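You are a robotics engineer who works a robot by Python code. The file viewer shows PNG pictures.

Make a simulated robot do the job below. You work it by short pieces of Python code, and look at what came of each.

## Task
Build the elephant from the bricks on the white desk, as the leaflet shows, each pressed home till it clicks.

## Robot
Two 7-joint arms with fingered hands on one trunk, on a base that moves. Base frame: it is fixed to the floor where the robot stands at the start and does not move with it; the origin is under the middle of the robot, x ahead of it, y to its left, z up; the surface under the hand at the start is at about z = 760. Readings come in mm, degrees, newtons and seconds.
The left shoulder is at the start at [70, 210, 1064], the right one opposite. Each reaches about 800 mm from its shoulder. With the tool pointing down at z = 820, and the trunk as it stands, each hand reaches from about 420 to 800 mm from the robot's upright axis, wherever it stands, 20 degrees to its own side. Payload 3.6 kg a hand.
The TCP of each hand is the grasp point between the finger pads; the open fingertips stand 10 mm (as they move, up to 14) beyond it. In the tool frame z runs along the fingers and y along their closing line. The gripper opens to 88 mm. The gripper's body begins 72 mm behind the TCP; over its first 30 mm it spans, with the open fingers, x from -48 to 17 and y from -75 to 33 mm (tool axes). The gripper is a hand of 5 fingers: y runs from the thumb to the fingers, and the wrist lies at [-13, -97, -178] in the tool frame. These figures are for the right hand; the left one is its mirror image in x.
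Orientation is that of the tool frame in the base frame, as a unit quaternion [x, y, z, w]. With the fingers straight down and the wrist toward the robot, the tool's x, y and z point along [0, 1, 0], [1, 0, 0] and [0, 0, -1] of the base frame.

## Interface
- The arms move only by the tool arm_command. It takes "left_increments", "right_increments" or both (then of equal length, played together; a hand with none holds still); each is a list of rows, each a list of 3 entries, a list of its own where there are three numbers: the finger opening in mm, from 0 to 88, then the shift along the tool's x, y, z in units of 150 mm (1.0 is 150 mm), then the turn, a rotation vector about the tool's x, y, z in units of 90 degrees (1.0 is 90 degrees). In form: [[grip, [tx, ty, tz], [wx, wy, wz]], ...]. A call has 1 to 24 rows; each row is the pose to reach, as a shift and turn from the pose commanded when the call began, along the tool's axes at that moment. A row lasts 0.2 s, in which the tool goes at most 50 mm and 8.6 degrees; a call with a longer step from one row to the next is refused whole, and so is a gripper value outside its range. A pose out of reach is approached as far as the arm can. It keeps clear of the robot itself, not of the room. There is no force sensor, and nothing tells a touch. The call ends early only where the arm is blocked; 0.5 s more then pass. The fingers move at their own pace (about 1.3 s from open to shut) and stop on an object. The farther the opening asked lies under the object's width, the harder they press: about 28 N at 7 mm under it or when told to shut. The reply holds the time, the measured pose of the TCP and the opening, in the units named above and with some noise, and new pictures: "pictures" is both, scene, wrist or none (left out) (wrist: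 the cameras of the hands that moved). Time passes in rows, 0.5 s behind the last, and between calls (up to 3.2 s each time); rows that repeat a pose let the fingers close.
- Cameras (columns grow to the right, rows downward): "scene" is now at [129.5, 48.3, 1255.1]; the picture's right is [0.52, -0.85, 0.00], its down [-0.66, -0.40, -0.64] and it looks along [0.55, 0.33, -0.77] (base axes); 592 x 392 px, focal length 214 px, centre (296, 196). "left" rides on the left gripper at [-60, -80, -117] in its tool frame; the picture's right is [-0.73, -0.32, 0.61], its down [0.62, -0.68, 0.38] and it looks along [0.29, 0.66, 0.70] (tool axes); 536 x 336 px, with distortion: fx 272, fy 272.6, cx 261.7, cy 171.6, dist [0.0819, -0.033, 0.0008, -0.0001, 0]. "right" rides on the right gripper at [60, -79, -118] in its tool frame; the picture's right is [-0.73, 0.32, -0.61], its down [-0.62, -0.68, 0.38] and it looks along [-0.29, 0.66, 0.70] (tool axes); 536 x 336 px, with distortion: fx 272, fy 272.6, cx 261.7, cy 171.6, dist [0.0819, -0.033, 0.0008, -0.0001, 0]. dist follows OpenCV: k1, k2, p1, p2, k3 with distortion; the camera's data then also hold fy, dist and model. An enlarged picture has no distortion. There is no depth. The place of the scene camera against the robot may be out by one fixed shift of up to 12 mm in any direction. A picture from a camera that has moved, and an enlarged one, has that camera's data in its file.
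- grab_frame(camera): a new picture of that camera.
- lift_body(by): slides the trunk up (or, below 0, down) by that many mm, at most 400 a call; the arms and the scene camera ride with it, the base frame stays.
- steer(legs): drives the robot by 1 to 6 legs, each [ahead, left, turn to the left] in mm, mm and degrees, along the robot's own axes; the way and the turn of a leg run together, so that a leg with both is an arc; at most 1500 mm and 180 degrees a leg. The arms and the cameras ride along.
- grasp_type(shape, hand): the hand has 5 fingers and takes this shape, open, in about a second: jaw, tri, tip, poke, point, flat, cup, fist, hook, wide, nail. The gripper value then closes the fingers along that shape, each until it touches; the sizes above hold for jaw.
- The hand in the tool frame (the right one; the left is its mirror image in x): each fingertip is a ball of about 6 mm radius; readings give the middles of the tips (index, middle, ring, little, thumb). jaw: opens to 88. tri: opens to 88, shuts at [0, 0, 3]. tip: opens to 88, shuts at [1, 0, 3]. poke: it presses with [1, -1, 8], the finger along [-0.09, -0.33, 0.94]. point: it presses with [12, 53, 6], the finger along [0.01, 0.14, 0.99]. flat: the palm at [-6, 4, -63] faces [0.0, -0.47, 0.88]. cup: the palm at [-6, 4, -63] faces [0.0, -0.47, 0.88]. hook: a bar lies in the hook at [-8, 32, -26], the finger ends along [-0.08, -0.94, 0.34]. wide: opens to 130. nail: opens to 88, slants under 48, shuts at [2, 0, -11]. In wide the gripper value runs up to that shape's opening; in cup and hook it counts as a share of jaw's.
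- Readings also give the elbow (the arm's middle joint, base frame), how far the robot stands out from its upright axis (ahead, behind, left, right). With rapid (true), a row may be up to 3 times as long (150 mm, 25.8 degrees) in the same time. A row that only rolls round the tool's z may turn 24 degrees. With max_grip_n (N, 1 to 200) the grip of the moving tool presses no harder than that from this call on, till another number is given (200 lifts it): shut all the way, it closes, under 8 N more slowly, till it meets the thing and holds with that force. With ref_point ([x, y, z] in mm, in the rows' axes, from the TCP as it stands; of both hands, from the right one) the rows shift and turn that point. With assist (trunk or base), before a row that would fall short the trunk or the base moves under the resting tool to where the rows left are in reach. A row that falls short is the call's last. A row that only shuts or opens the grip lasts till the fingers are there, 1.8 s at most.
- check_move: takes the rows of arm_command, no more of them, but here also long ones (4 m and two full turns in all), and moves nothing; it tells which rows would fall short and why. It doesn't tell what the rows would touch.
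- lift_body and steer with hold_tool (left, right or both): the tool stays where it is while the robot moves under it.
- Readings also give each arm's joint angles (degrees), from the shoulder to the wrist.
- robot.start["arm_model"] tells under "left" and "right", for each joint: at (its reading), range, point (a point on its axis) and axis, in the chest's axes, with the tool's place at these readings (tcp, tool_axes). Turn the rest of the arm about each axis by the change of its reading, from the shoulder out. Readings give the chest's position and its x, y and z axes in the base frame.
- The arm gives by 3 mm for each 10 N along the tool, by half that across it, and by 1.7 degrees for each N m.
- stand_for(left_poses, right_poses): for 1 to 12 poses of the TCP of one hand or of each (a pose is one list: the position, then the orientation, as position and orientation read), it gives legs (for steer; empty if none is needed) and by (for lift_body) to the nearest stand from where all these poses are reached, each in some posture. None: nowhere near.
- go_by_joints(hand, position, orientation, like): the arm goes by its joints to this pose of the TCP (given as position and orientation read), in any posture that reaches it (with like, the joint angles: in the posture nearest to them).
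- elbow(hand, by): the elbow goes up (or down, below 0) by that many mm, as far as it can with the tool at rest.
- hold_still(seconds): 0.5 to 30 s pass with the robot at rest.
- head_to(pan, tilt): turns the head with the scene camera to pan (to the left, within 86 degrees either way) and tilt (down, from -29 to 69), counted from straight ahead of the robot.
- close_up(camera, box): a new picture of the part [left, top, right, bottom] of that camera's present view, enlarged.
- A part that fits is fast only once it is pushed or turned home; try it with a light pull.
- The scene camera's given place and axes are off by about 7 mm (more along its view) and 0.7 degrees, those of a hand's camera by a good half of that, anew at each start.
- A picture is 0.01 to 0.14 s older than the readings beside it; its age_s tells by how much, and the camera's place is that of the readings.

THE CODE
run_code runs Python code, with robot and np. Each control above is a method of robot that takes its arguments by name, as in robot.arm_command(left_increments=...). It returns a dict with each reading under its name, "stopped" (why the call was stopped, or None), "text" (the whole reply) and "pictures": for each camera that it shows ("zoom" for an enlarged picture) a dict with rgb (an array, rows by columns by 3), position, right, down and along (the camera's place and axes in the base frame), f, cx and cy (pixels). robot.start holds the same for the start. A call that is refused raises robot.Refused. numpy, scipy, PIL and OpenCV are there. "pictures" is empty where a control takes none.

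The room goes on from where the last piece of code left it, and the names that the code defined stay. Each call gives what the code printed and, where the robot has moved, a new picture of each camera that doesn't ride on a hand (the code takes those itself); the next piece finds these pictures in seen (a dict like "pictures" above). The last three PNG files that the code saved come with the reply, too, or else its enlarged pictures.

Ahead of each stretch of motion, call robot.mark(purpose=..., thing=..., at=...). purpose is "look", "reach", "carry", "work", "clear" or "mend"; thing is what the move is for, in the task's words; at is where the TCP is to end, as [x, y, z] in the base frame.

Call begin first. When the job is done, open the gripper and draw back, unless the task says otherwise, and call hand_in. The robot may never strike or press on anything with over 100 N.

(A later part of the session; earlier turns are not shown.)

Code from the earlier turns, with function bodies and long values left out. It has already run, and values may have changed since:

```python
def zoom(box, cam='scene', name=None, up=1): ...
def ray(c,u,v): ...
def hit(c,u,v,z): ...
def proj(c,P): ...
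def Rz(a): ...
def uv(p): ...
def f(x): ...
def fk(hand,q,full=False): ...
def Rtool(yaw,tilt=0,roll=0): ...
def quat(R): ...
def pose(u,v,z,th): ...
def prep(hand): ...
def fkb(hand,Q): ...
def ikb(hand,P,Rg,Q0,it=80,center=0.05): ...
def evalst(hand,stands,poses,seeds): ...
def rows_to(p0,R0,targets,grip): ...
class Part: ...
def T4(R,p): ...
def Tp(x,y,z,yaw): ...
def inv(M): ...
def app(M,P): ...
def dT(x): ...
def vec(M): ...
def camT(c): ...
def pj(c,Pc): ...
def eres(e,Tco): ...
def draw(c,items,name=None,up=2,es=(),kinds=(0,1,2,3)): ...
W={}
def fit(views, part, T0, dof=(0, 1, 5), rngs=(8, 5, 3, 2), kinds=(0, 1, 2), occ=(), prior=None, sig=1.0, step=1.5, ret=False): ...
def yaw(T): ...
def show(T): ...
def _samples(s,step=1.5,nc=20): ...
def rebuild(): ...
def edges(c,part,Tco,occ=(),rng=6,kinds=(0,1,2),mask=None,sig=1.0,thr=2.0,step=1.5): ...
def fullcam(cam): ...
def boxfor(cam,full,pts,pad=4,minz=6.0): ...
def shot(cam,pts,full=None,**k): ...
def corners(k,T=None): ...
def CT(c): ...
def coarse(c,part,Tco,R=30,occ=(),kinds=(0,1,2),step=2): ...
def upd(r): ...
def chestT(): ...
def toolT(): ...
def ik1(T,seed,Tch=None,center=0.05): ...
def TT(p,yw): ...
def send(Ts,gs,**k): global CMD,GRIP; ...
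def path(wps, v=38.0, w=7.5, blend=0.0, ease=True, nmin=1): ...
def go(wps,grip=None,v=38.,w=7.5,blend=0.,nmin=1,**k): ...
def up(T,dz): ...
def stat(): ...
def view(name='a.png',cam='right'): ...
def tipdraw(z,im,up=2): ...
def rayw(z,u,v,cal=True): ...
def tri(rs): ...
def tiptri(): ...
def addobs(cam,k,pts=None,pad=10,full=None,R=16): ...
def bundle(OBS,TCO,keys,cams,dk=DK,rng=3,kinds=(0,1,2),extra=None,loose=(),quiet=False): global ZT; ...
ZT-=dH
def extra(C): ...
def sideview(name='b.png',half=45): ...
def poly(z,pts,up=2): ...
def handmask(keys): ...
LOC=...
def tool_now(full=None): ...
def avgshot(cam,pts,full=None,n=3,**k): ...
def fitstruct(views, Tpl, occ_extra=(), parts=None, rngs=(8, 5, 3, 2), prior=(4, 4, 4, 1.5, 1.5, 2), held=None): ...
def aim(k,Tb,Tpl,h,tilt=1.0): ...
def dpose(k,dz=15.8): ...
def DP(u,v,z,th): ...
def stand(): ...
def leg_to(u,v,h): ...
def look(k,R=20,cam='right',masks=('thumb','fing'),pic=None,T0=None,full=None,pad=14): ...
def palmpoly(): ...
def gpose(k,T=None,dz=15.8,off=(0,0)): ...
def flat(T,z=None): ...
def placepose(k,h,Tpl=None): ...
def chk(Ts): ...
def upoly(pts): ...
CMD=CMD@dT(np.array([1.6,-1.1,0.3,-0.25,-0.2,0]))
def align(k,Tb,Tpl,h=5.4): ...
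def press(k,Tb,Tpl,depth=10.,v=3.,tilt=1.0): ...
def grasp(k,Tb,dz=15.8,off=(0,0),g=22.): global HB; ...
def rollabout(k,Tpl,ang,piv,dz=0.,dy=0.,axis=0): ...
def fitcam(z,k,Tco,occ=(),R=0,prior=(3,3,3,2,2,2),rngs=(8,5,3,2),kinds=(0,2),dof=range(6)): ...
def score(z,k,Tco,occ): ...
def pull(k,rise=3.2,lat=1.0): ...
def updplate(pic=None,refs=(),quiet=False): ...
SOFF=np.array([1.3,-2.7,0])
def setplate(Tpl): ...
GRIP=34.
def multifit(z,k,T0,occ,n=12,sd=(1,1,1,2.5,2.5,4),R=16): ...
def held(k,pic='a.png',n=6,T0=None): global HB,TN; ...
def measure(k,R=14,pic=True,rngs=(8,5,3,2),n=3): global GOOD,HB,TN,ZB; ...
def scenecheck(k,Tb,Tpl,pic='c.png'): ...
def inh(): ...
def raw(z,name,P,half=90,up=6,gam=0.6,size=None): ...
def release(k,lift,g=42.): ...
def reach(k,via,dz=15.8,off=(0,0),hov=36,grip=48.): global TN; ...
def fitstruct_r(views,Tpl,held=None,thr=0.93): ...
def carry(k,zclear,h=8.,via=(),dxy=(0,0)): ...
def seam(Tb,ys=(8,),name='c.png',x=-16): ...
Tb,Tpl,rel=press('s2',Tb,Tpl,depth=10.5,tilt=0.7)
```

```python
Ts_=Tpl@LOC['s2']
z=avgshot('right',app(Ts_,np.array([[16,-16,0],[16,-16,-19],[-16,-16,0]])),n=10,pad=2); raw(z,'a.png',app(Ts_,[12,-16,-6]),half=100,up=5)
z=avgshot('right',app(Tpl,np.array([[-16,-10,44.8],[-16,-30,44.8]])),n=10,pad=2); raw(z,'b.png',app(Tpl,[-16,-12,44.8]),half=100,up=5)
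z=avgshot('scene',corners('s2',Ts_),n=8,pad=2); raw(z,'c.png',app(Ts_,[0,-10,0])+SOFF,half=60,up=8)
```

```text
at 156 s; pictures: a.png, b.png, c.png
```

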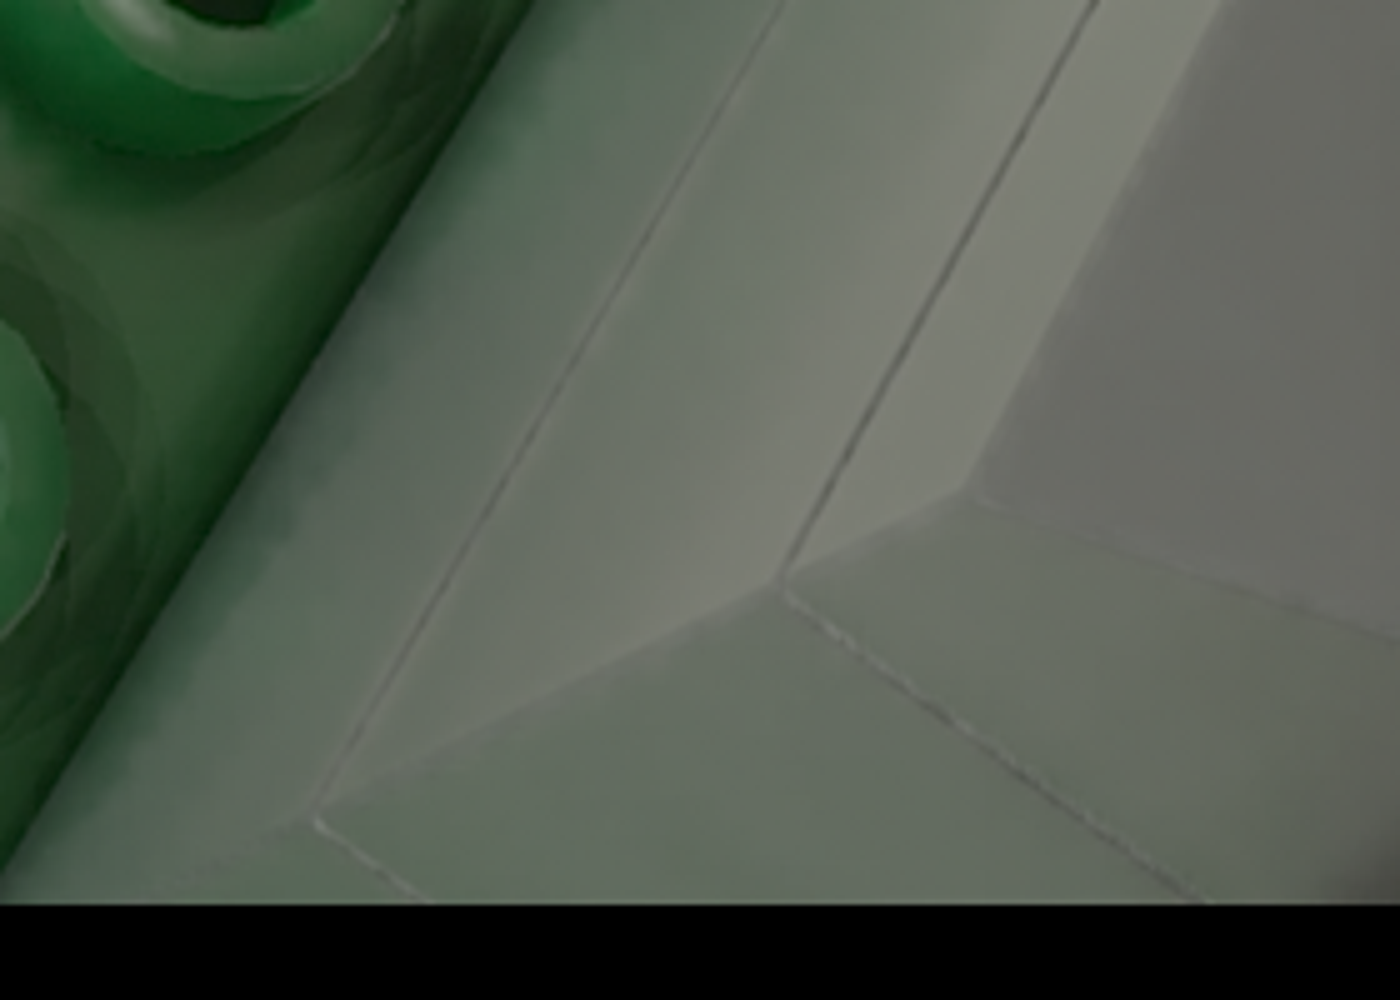

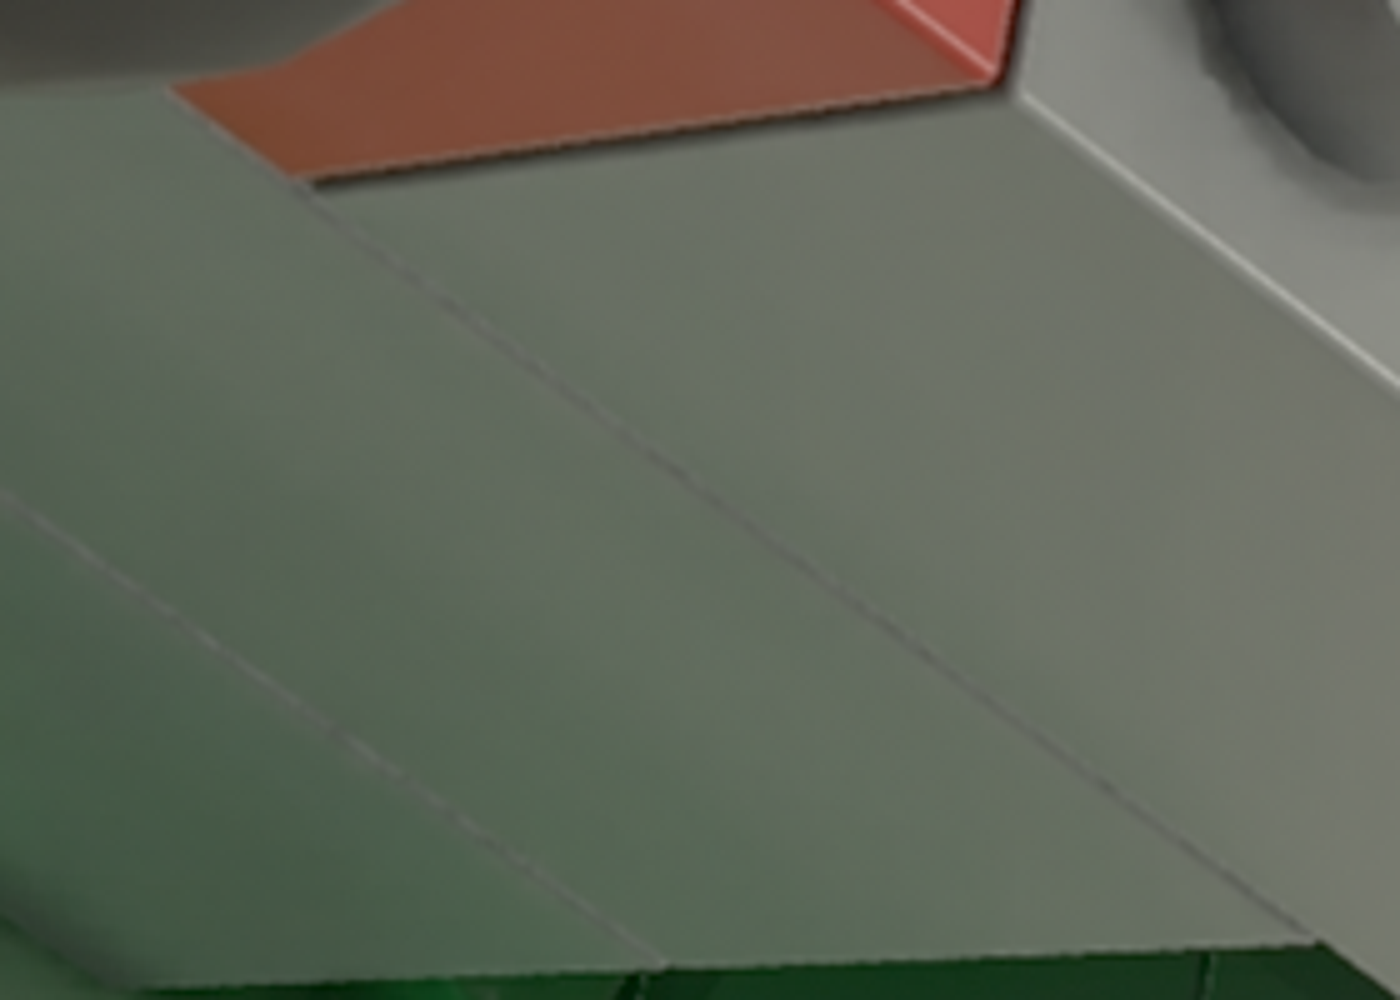

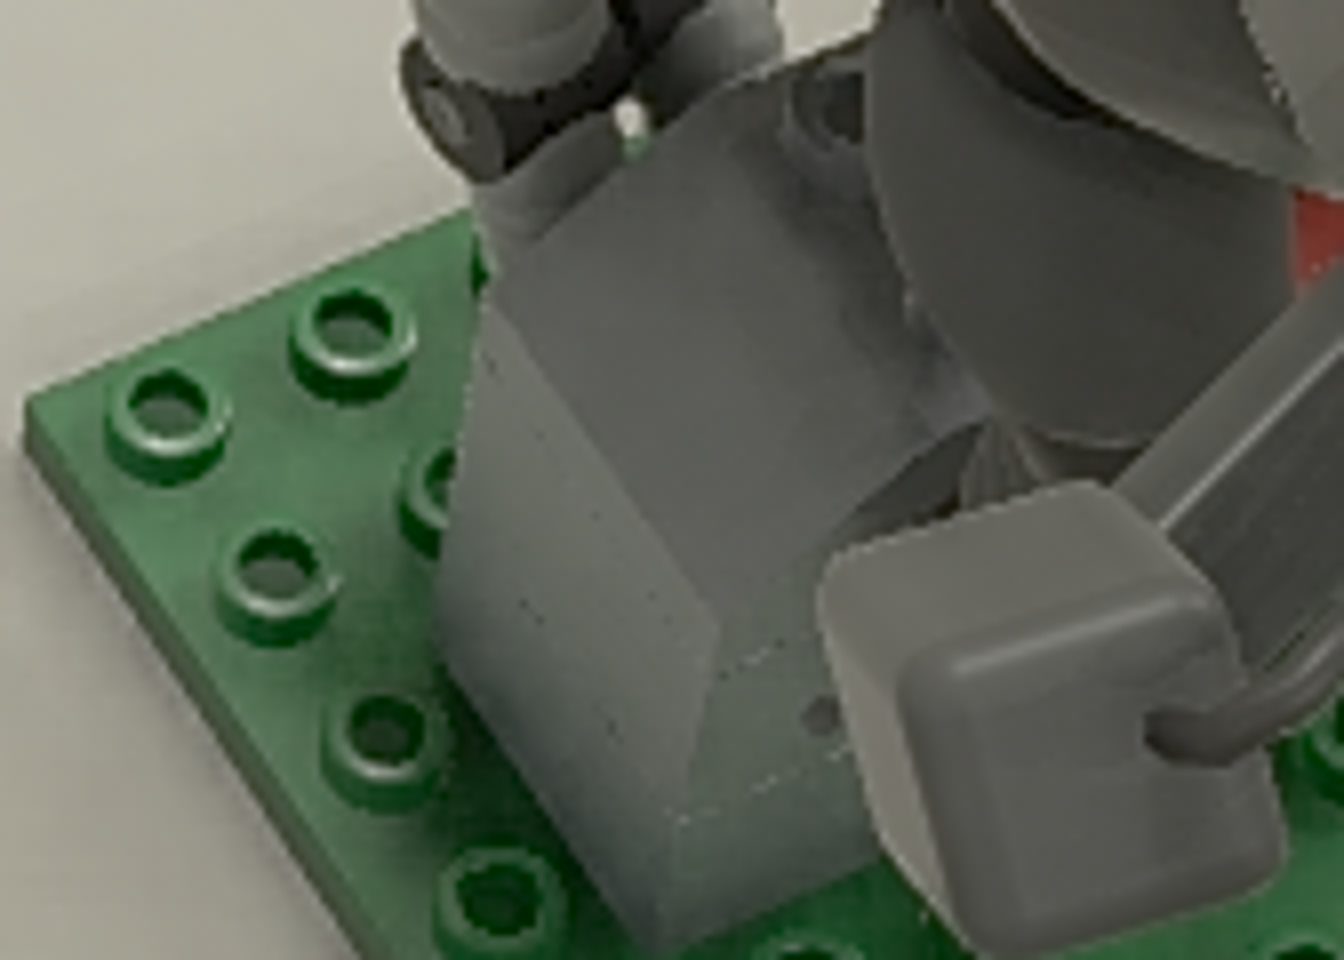

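```python
T=up(CMD,-3); send([T,T],[GRIP]*2); stat()
full=fullcam('right'); TN=tool_now(full); print(np.round(vec(inv(CMD)@TN),2))
z=avgshot('right',app(Ts_,np.array([[16,-16,0],[16,-16,-19],[-16,-16,0]])),n=10,pad=2); raw(z,'a.png',app(Ts_,[12,-16,-6]),half=100,up=5)
```

```text
t 157.4 pos [489.7, 119.5, 804.4] err [-0.45 -0.54 -3.9  -0.25  0.29 -0.12] gap 24.3 tips [[8.4, 16.4, 2.2], [-7.0, 16.2, 3.1], [-1.1, -17.9, 2.2]] q [59.2, 95.9, -111.9, 125.1, 0.3, -39.9, 101.2] elbow [371.7, -136.2, 1191.2]
[ 0.05 -0.71 -4.01 -0.41  0.15 -0.07]
at 157 s; pictures: scene, a.png
```

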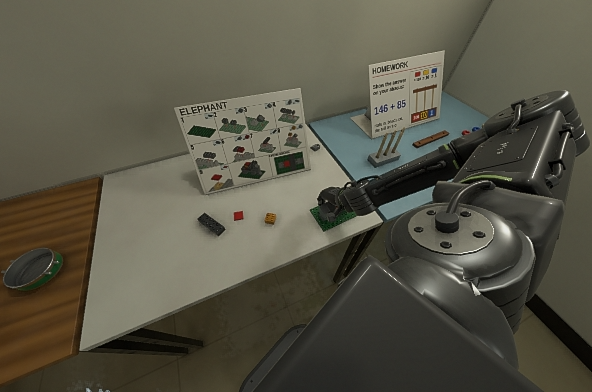

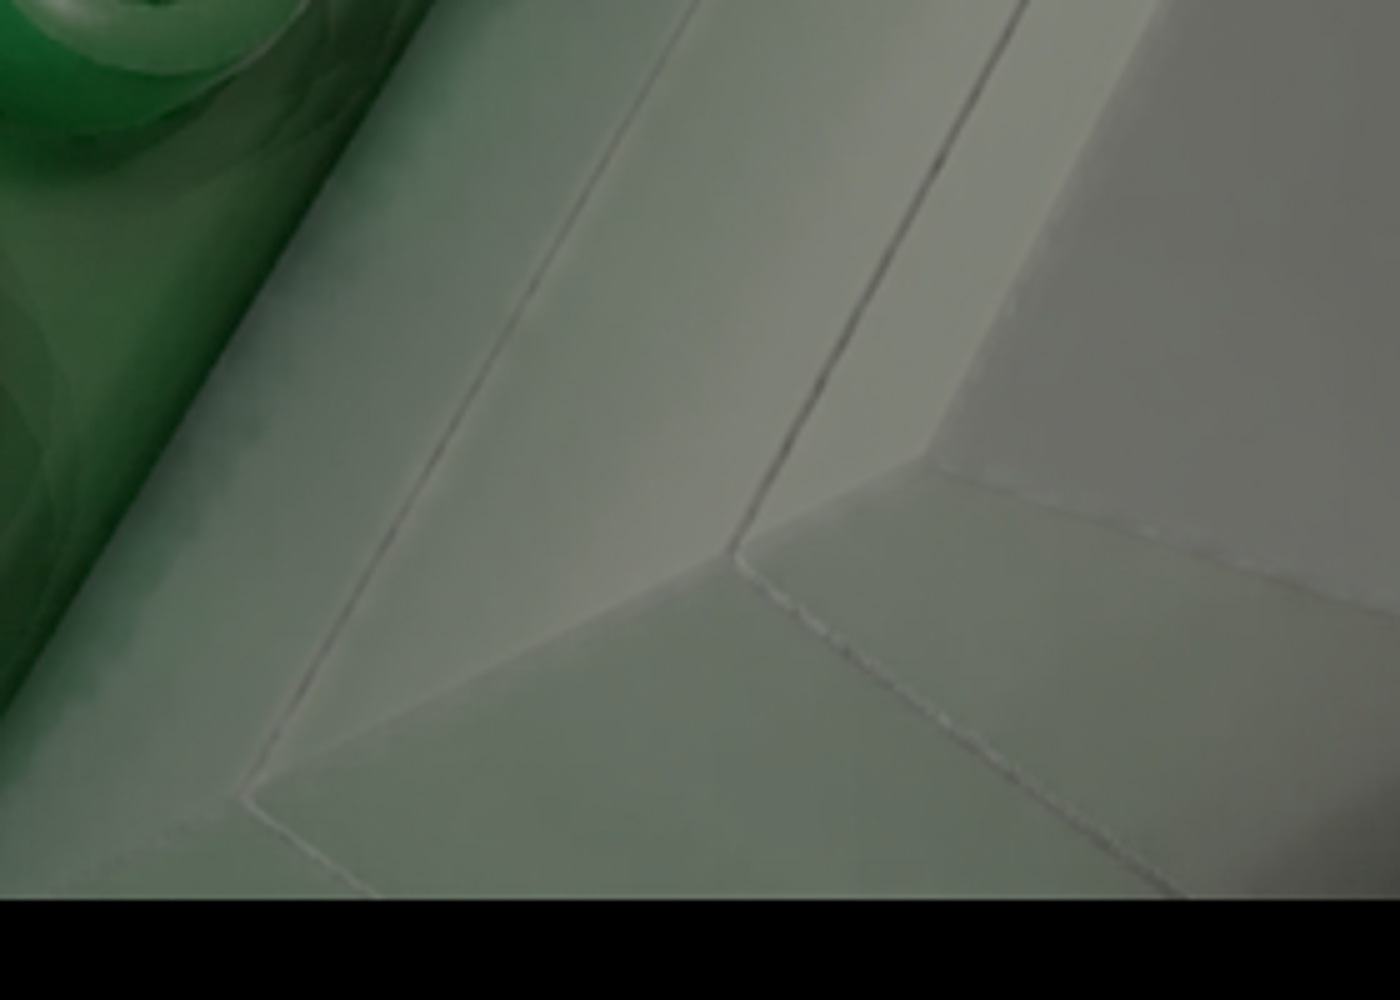

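```python
Tb=Ts_.copy(); HB=inv(TN)@Tb; print(np.round(HB[:3,3],1))
T1=up(CMD,4.0); send([T1,T1],[GRIP,42.])
Gn=TT(app(Ts_,[0,2.0,14.3]),yaw(Ts_)-180); Gn[:3,3]+=[0.0,0,0.6]
go([Gn],v=8); send([Gn],[22.]); stat()
full=fullcam('right'); TN=tool_now(full); HB=inv(TN)@Tb
Tb,Tpl,rel=measure('s2',R=10,pic=False,n=1)
T=up(CMD,-10.5); Ts=path([T],v=3.5)+[T]; send(Ts,[GRIP]*len(Ts)); stat()
HB=HB@Tp(0,0,2.5,0)
Tb,Tpl,rel=measure('s2',R=10,pic=True,n=1); print('defl',np.round(vec(inv(CMD)@TN),2))
Ts_=Tpl@LOC['s2']
z=avgshot('right',app(Ts_,np.array([[16,-16,0],[16,-16,-19],[-16,-16,0]])),n=10,pad=2); raw(z,'c.png',app(Ts_,[12,-16,-6]),half=100,up=5)
```

```text
[-0.5 -0.5  0.9]
t 161.9 pos [490.6, 117.5, 818.4] err [-0.21  0.61  0.1   0.    0.   -0.28] gap 23.4 tips [[7.2, 19.8, 2.7], [-7.6, 19.8, 2.9], [-0.6, -17.9, 1.9]] q [59.3, 98.4, -109.3, 127.2, 5.8, -40.1, 96.0] elbow [360.5, -145.4, 1197.0]
brick (254, 0.0, 0.94) [71, 71, 71, 71] plate (1409, 0.22, 0.96) ([510.02, 75.6, 760.0], np.float64(26.53), 'tilt', [-0.16, 0.15]) 
REL [ 0.62 -0.42  0.95  0.03 -0.58 -0.18] corner z [0.78 0.8  1.1  1.12] inhand [ 4.09 -1.19 13.24]
t 163.8 pos [490.4, 116.4, 815.1] err [-1.11 -0.06 -7.1  -0.35  0.08 -0.12] gap 26.5 tips [[8.5, 18.2, 2.6], [-6.5, 18.0, 2.0], [0.2, -19.9, 2.1]] q [59.1, 97.7, -109.6, 126.3, 4.9, -39.7, 97.2] elbow [363.3, -143.7, 1199.0]
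brick (247, 0.0, 0.95) [65, 65, 65, 65] plate (1407, 0.22, 0.95) ([510.16, 75.29, 758.59], np.float64(26.78), 'tilt', [-0.32, 0.18]) 
REL [ 0.8  -0.57  1.09 -0.43 -0.78 -0.28] corner z [0.99 0.76 1.42 1.19] inhand [ 4.27 -2.03 10.38]
defl [-2.17  0.02 -6.62 -0.5  -0.02 -0.07]
at 164 s; pictures: scene, a.png, b.png, c.png
```

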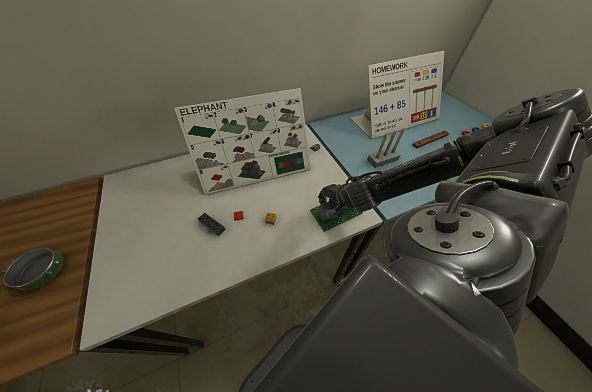

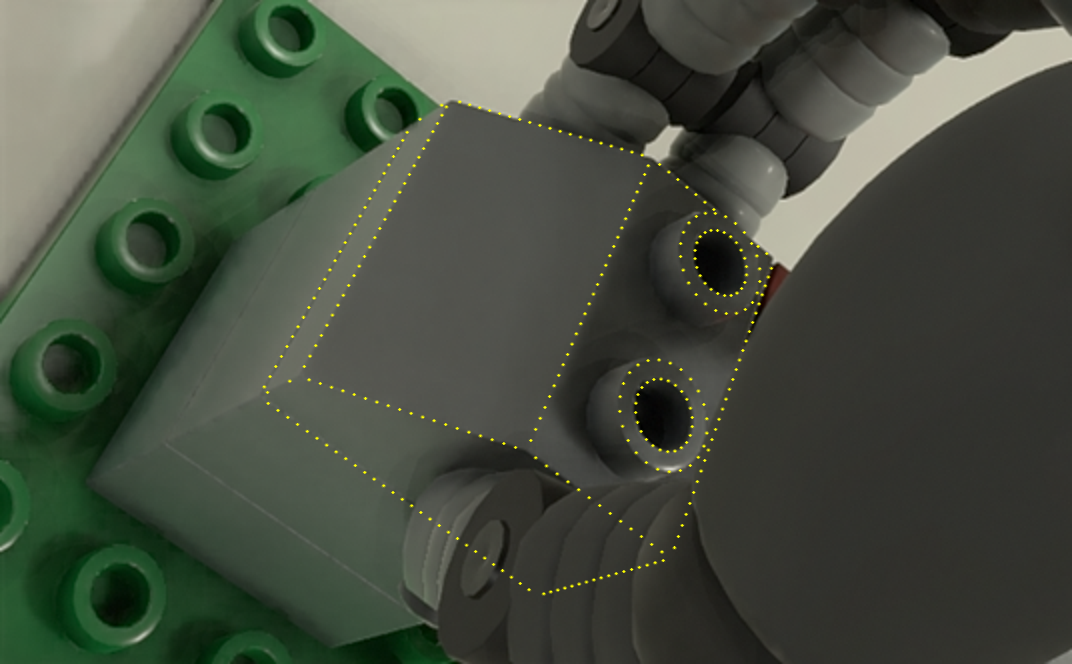

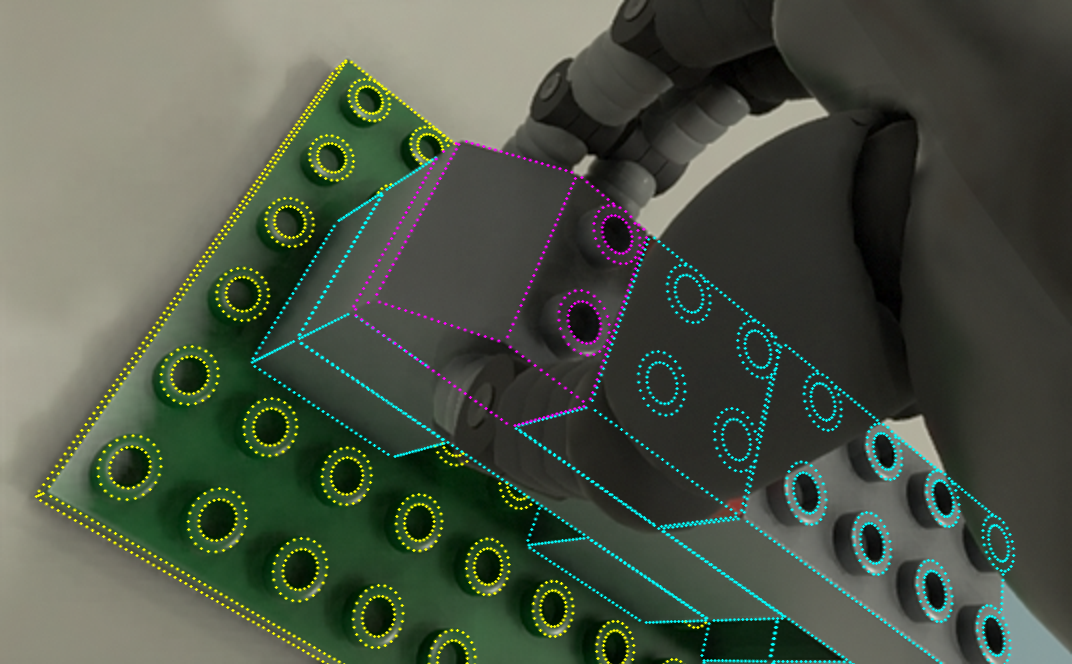

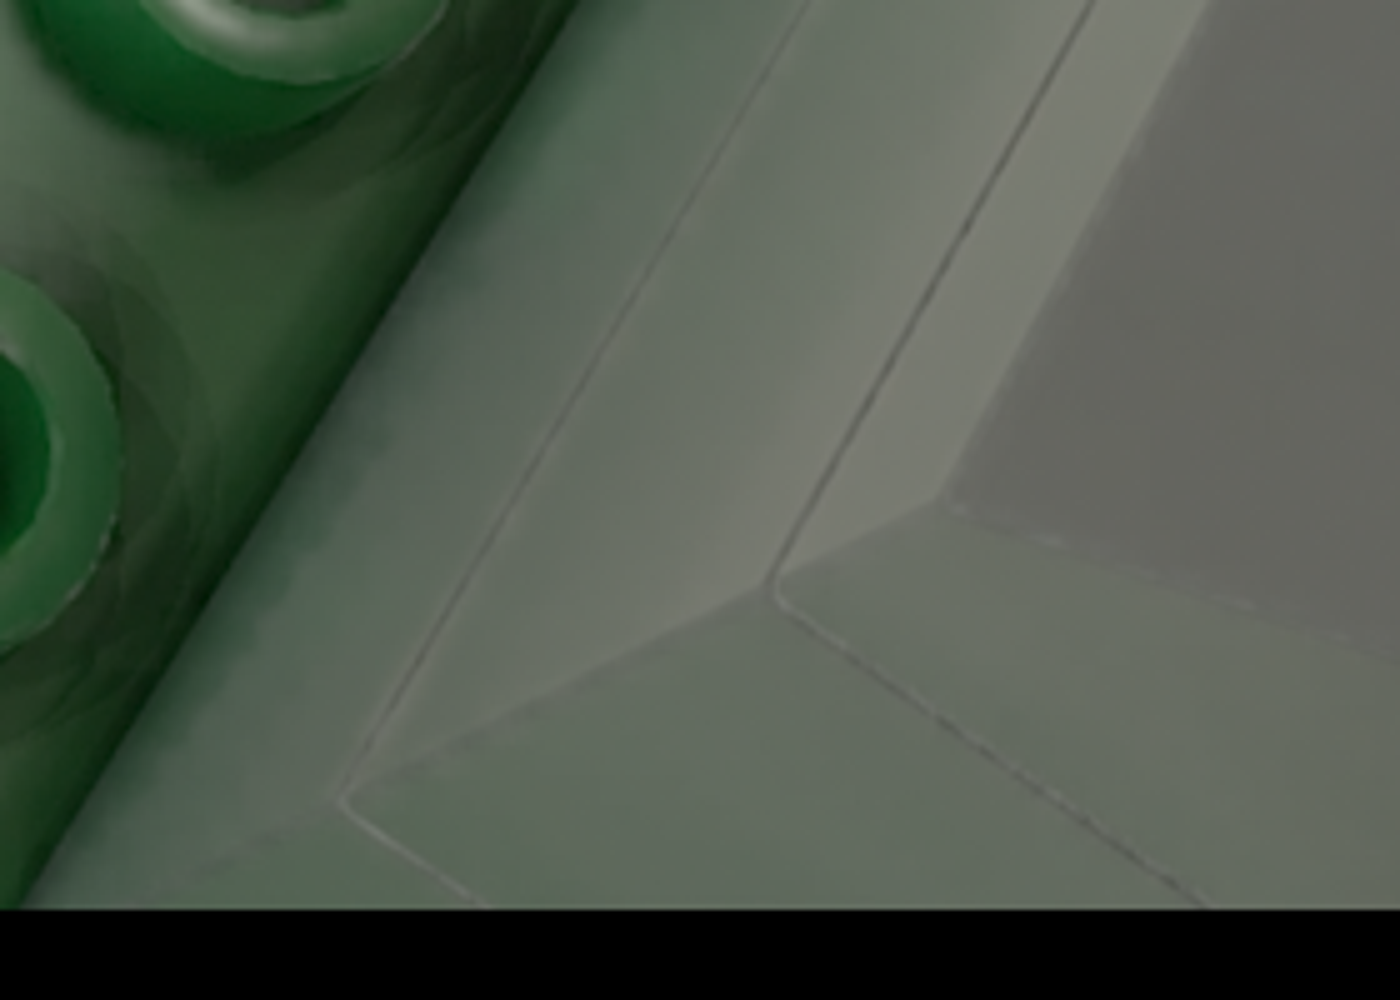

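```python
Tb,Tpl,rel,lift=pull('s2',rise=4.5)
Ts_=Tpl@LOC['s2']
z=avgshot('right',app(Ts_,np.array([[16,-16,0],[16,-16,-19],[-16,-16,0]])),n=6,pad=2); raw(z,'c.png',app(Ts_,[12,-16,-6]),half=100,up=4)
print(np.round(dpose('d26'),1))
```

```text
brick (255, 0.0, 0.95) [73, 73, 73, 73, 73, 73] plate (1459, 0.24, 0.96) ([509.33, 74.37, 759.85], np.float64(26.78), 'tilt', [0.05, -0.4]) 
REL [ 0.72 -0.5   0.96 -0.25 -0.69 -0.25] corner z [0.84 0.7  1.22 1.08] inhand [ 4.21 -2.03 12.65]
plate lifted under the brick by 0.46 defl [-1.05 -0.94  0.54 -0.1   0.15 -0.18]
[614.4 285.1 775.5 -58.2]
at 165 s; pictures: scene, a.png, b.png, c.png
```

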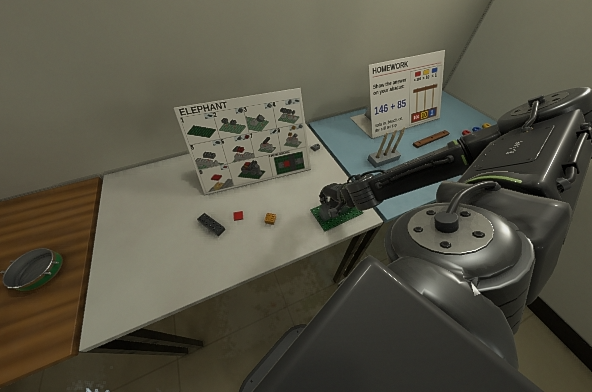

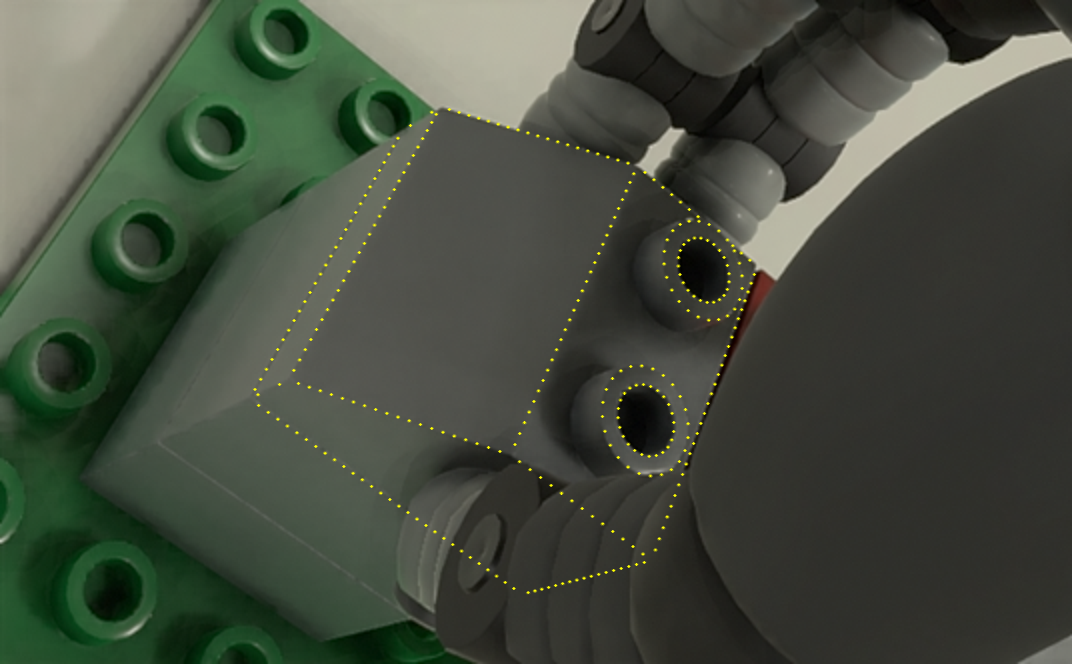

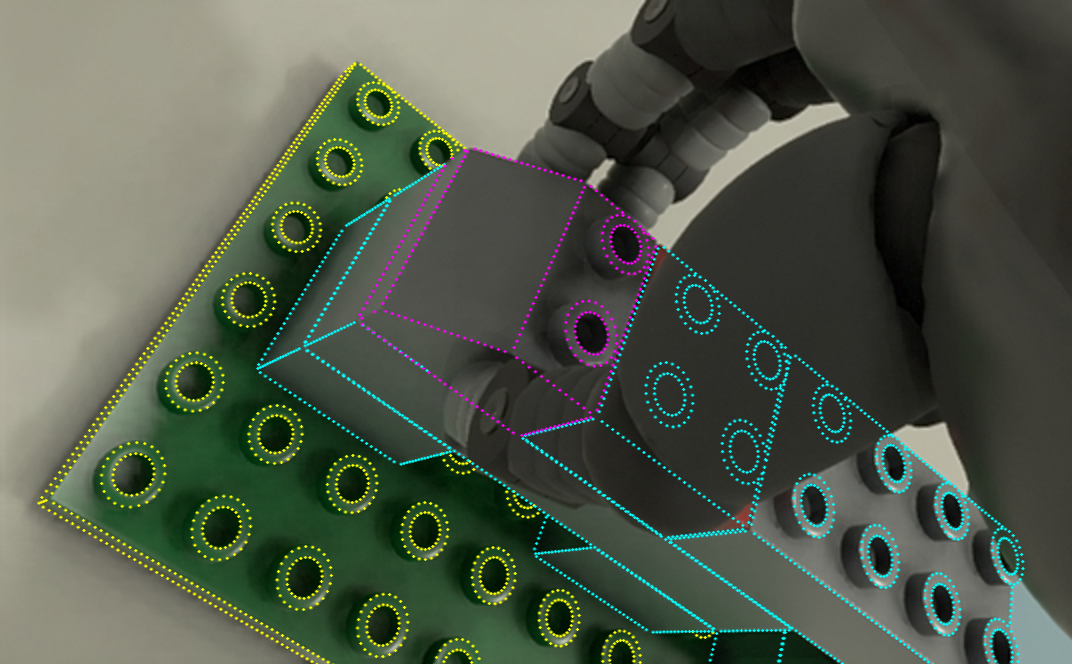

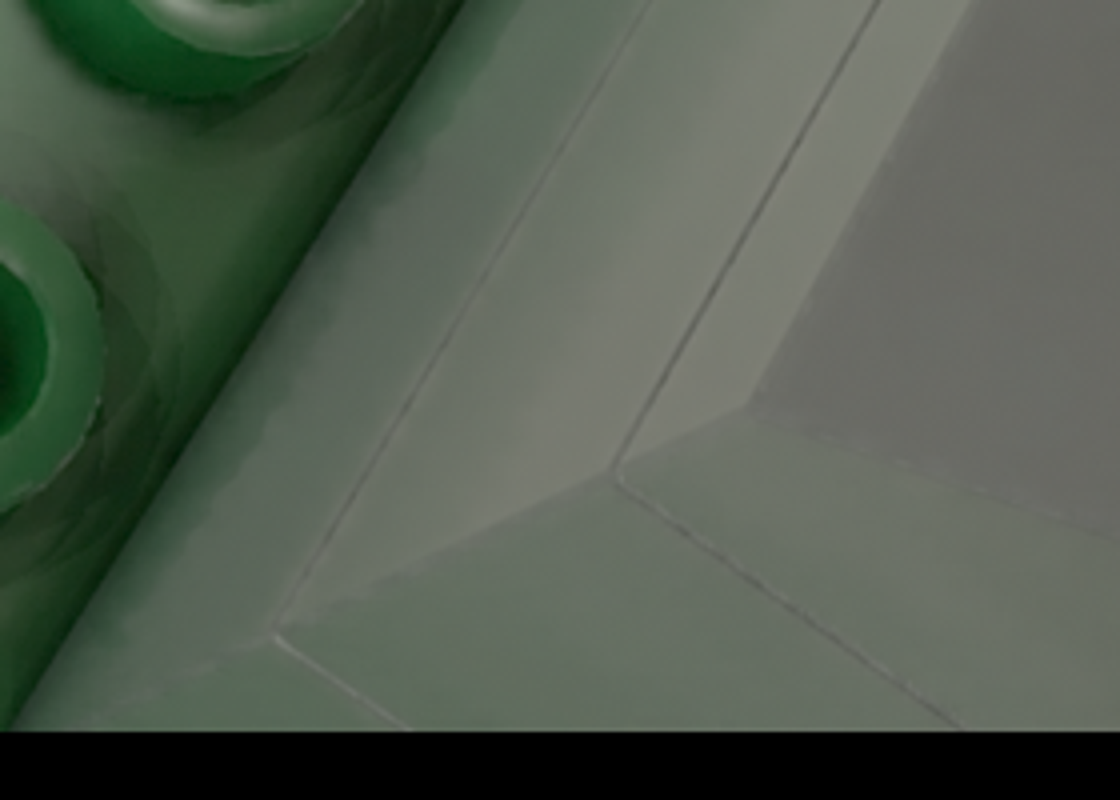

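```python
release('s2',1.2,g=44.)
W['plate']=flat(Tpl,ZT)
Tb=reach('d26',[up(CMD,34),DP(545,100,845,65)],dz=16.3)
Tpl=updplate('b.png')
```

```text
t 171.5 pos [458.1, 499.5, 811.6] err [-0.57  0.87  0.41 -0.26  0.25  0.26] gap 47.3 tips [[7.1, 29.7, 2.5], [-6.9, 28.7, 3.3], [-0.5, -30.0, 2.9]] q [66.9, 25.4, -85.7, 51.1, 116.4, -66.1, -87.4] elbow [427.3, 198.6, 1084.7]
TN [-0.73  1.15 -0.35 -0.34  0.21  0.16]
look d26 (484, 0.06, 0.98) ([460.08, 500.53, 759.13], np.float64(144.25), 'tilt', [-0.04, -0.13]) d [ 1.6   2.   -0.58]
plate by scene (4, -4) ([511.79, 71.98, 759.72], np.float64(26.78), 'tilt', [0.07, -0.03]) (635, 0.17, 0.97)
at 171 s; pictures: scene, a.png, b.png
```

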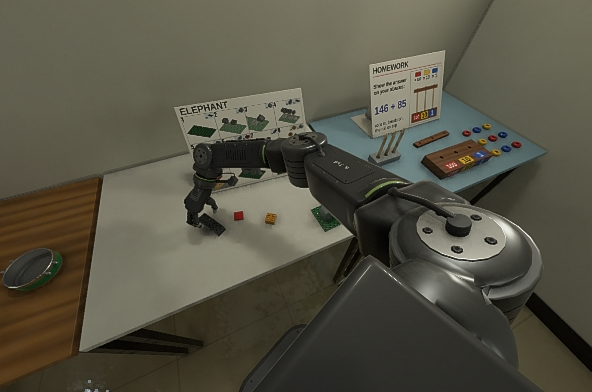

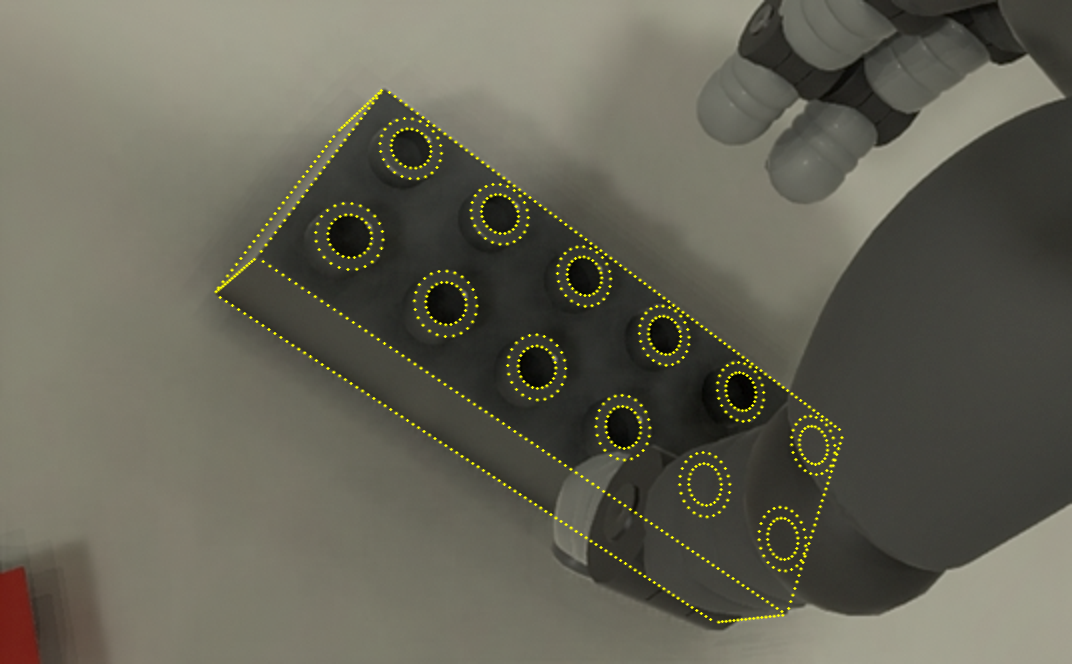

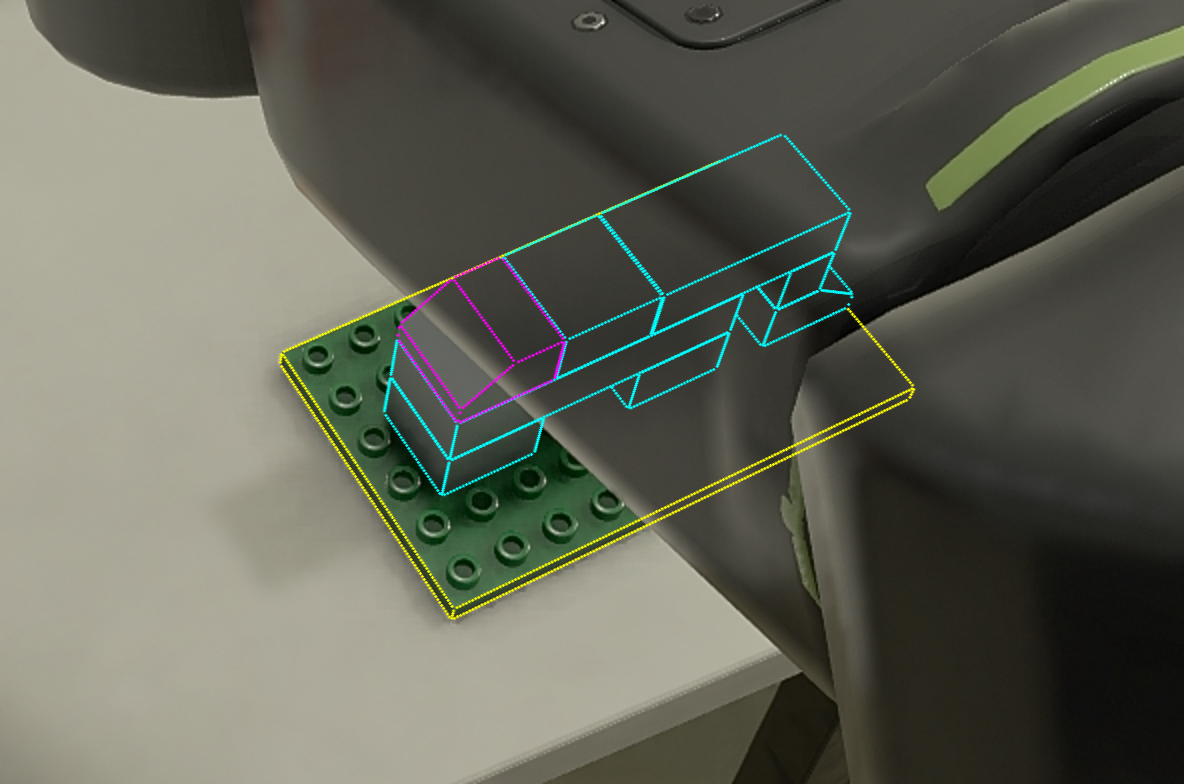

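```python
setplate(Tpl)
G=grasp('d26',Tb,dz=17.3,g=22.)
held('d26',pic=None,n=3)
Tb,Tpl,rel=carry('d26',84,h=9,via=[up(CMD,50),DP(545,40,862,103)])
```

```text
t 174.2 pos [460.5, 499.4, 776.2] err [-0.06  0.14 -0.12 -0.1   0.2   0.25] gap 24.0 tips [[8.0, 19.3, 4.0], [-6.7, 19.5, 3.3], [0.3, -18.5, 1.6]] q [63.5, 20.7, -84.2, 41.3, 116.2, -66.3, -93.8] elbow [408.8, 216.3, 1066.5]
multi [210, 210, 210]
held (403, 0.05, 0.99) [-0.47 -0.32 16.45] rot [ 0.71 -1.03 -0.2 ]
t 178.7 pos [519.1, 60.4, 848.9] err [-1.43 -0.74  0.24 -0.17  0.17 -0.12] gap 24.0 tips [[7.6, 18.5, 4.2], [-7.2, 18.3, 3.5], [-0.2, -20.9, 3.1]] q [54.4, 97.1, -91.7, 91.0, 141.0, -56.8, -107.6] elbow [373.6, -134.5, 1198.5]
brick (407, 0.07, 0.95) [200, 199, 199, 199] plate (1579, 0.2, 0.95) ([510.97, 75.89, 759.53], np.float64(26.83), 'tilt', [-0.24, 0.08]) 
REL [-3.3   0.62  8.39  0.75 -0.79 -0.07] corner z [7.55 8.8  7.98 9.23] inhand [-0.11 -2.14 17.09]
TN [-0.55 -0.46  0.05 -0.22  0.13 -0.11]
at 179 s; pictures: scene, a.png, b.png
```

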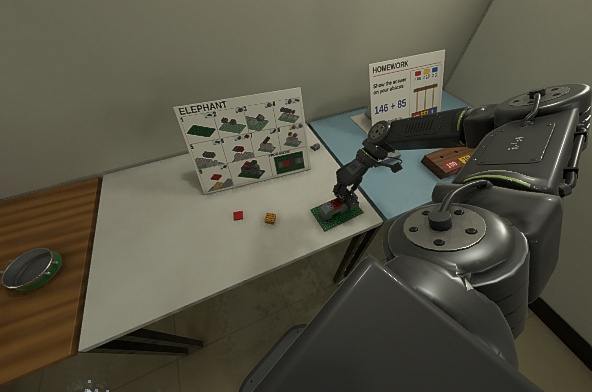

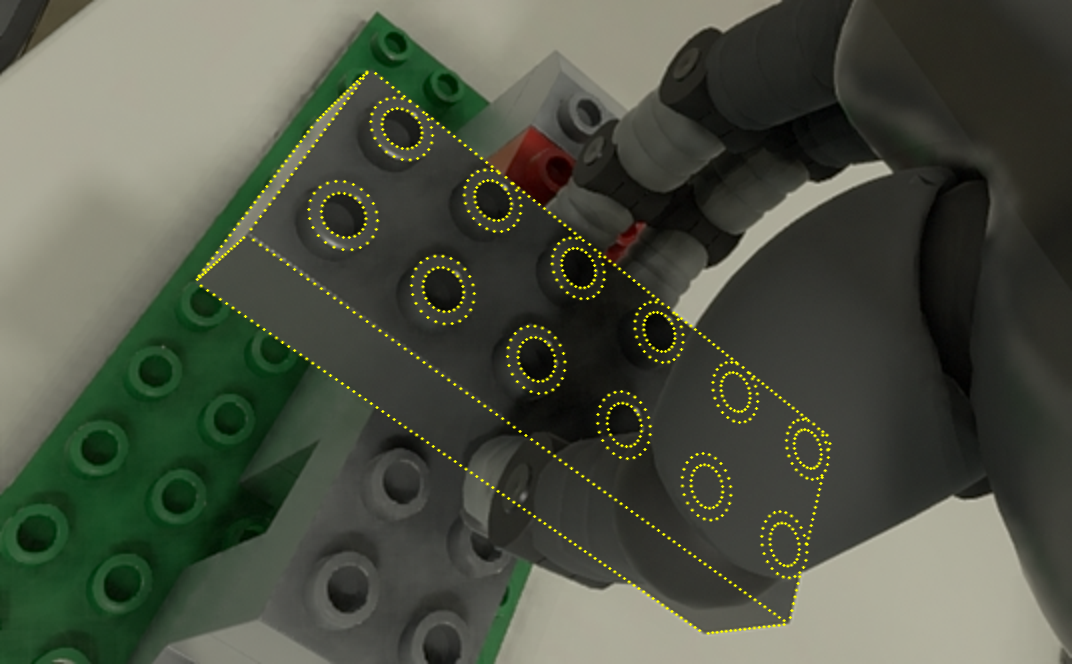

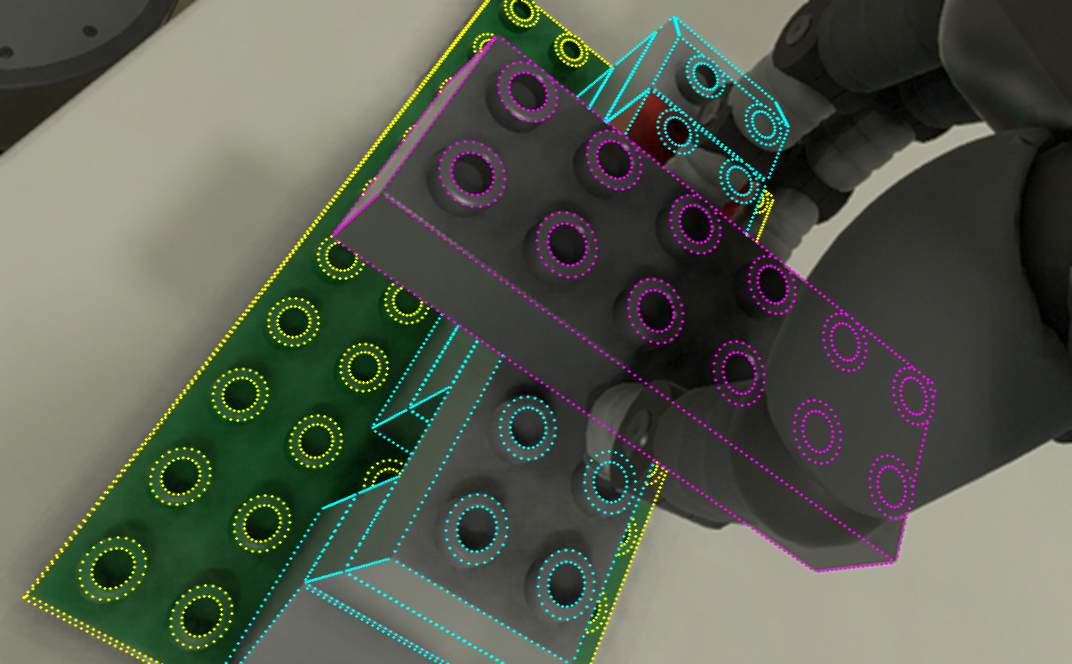

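```python
W['plate']=flat(Tpl,ZT)
Tb,Tpl,rel=align('d26',Tb,Tpl)
if GOOD and np.abs(rel[:2]).max()<1.0 and abs(rel[5])<1.8:
    Tb,Tpl,rel=press('d26',Tb,Tpl,depth=10.5,tilt=0.8); seam(Tb,ys=(14,))
```

```text
brick (407, 0.09, 0.94) [191, 191, 191, 191, 191, 55] plate (1578, 0.19, 0.97) ([511.04, 76.39, 759.29], np.float64(26.69), 'tilt', [-0.17, -0.04]) 
REL [ 0.41  0.41  5.89  0.67  0.22 -0.22] corner z [5.39 6.5  5.27 6.38] inhand [-1.000e-02 -1.890e+00  1.702e+01]
TN [-0.52 -0.05 -0.09 -0.22  0.17  0.09]
t 181.4 pos [516.9, 61.9, 838.6] err [ 0.48 -1.45 -8.85 -0.18 -0.05  0.27] gap 24.9 tips [[6.8, 18.2, 3.0], [-7.2, 18.3, 3.5], [-0.2, -20.9, 3.1]] q [53.5, 96.3, -92.7, 91.2, 141.5, -53.6, -109.3] elbow [374.4, -135.4, 1198.0]
brick (402, 0.07, 0.94) [185, 185, 185, 185, 185, 185] plate (1535, 0.2, 0.96) ([510.21, 75.7, 758.91], np.float64(26.7), 'tilt', [-0.16, -0.07]) 
REL [ 0.01  0.1  -0.03  0.14 -0.16  0.02] corner z [-0.19  0.04 -0.11  0.13] inhand [-0.19 -2.29 14.67]
defl [ 0.82  0.07 -7.82 -0.35 -0.09  0.35]
at 181 s; pictures: scene, a.png, b.png, c.png
```

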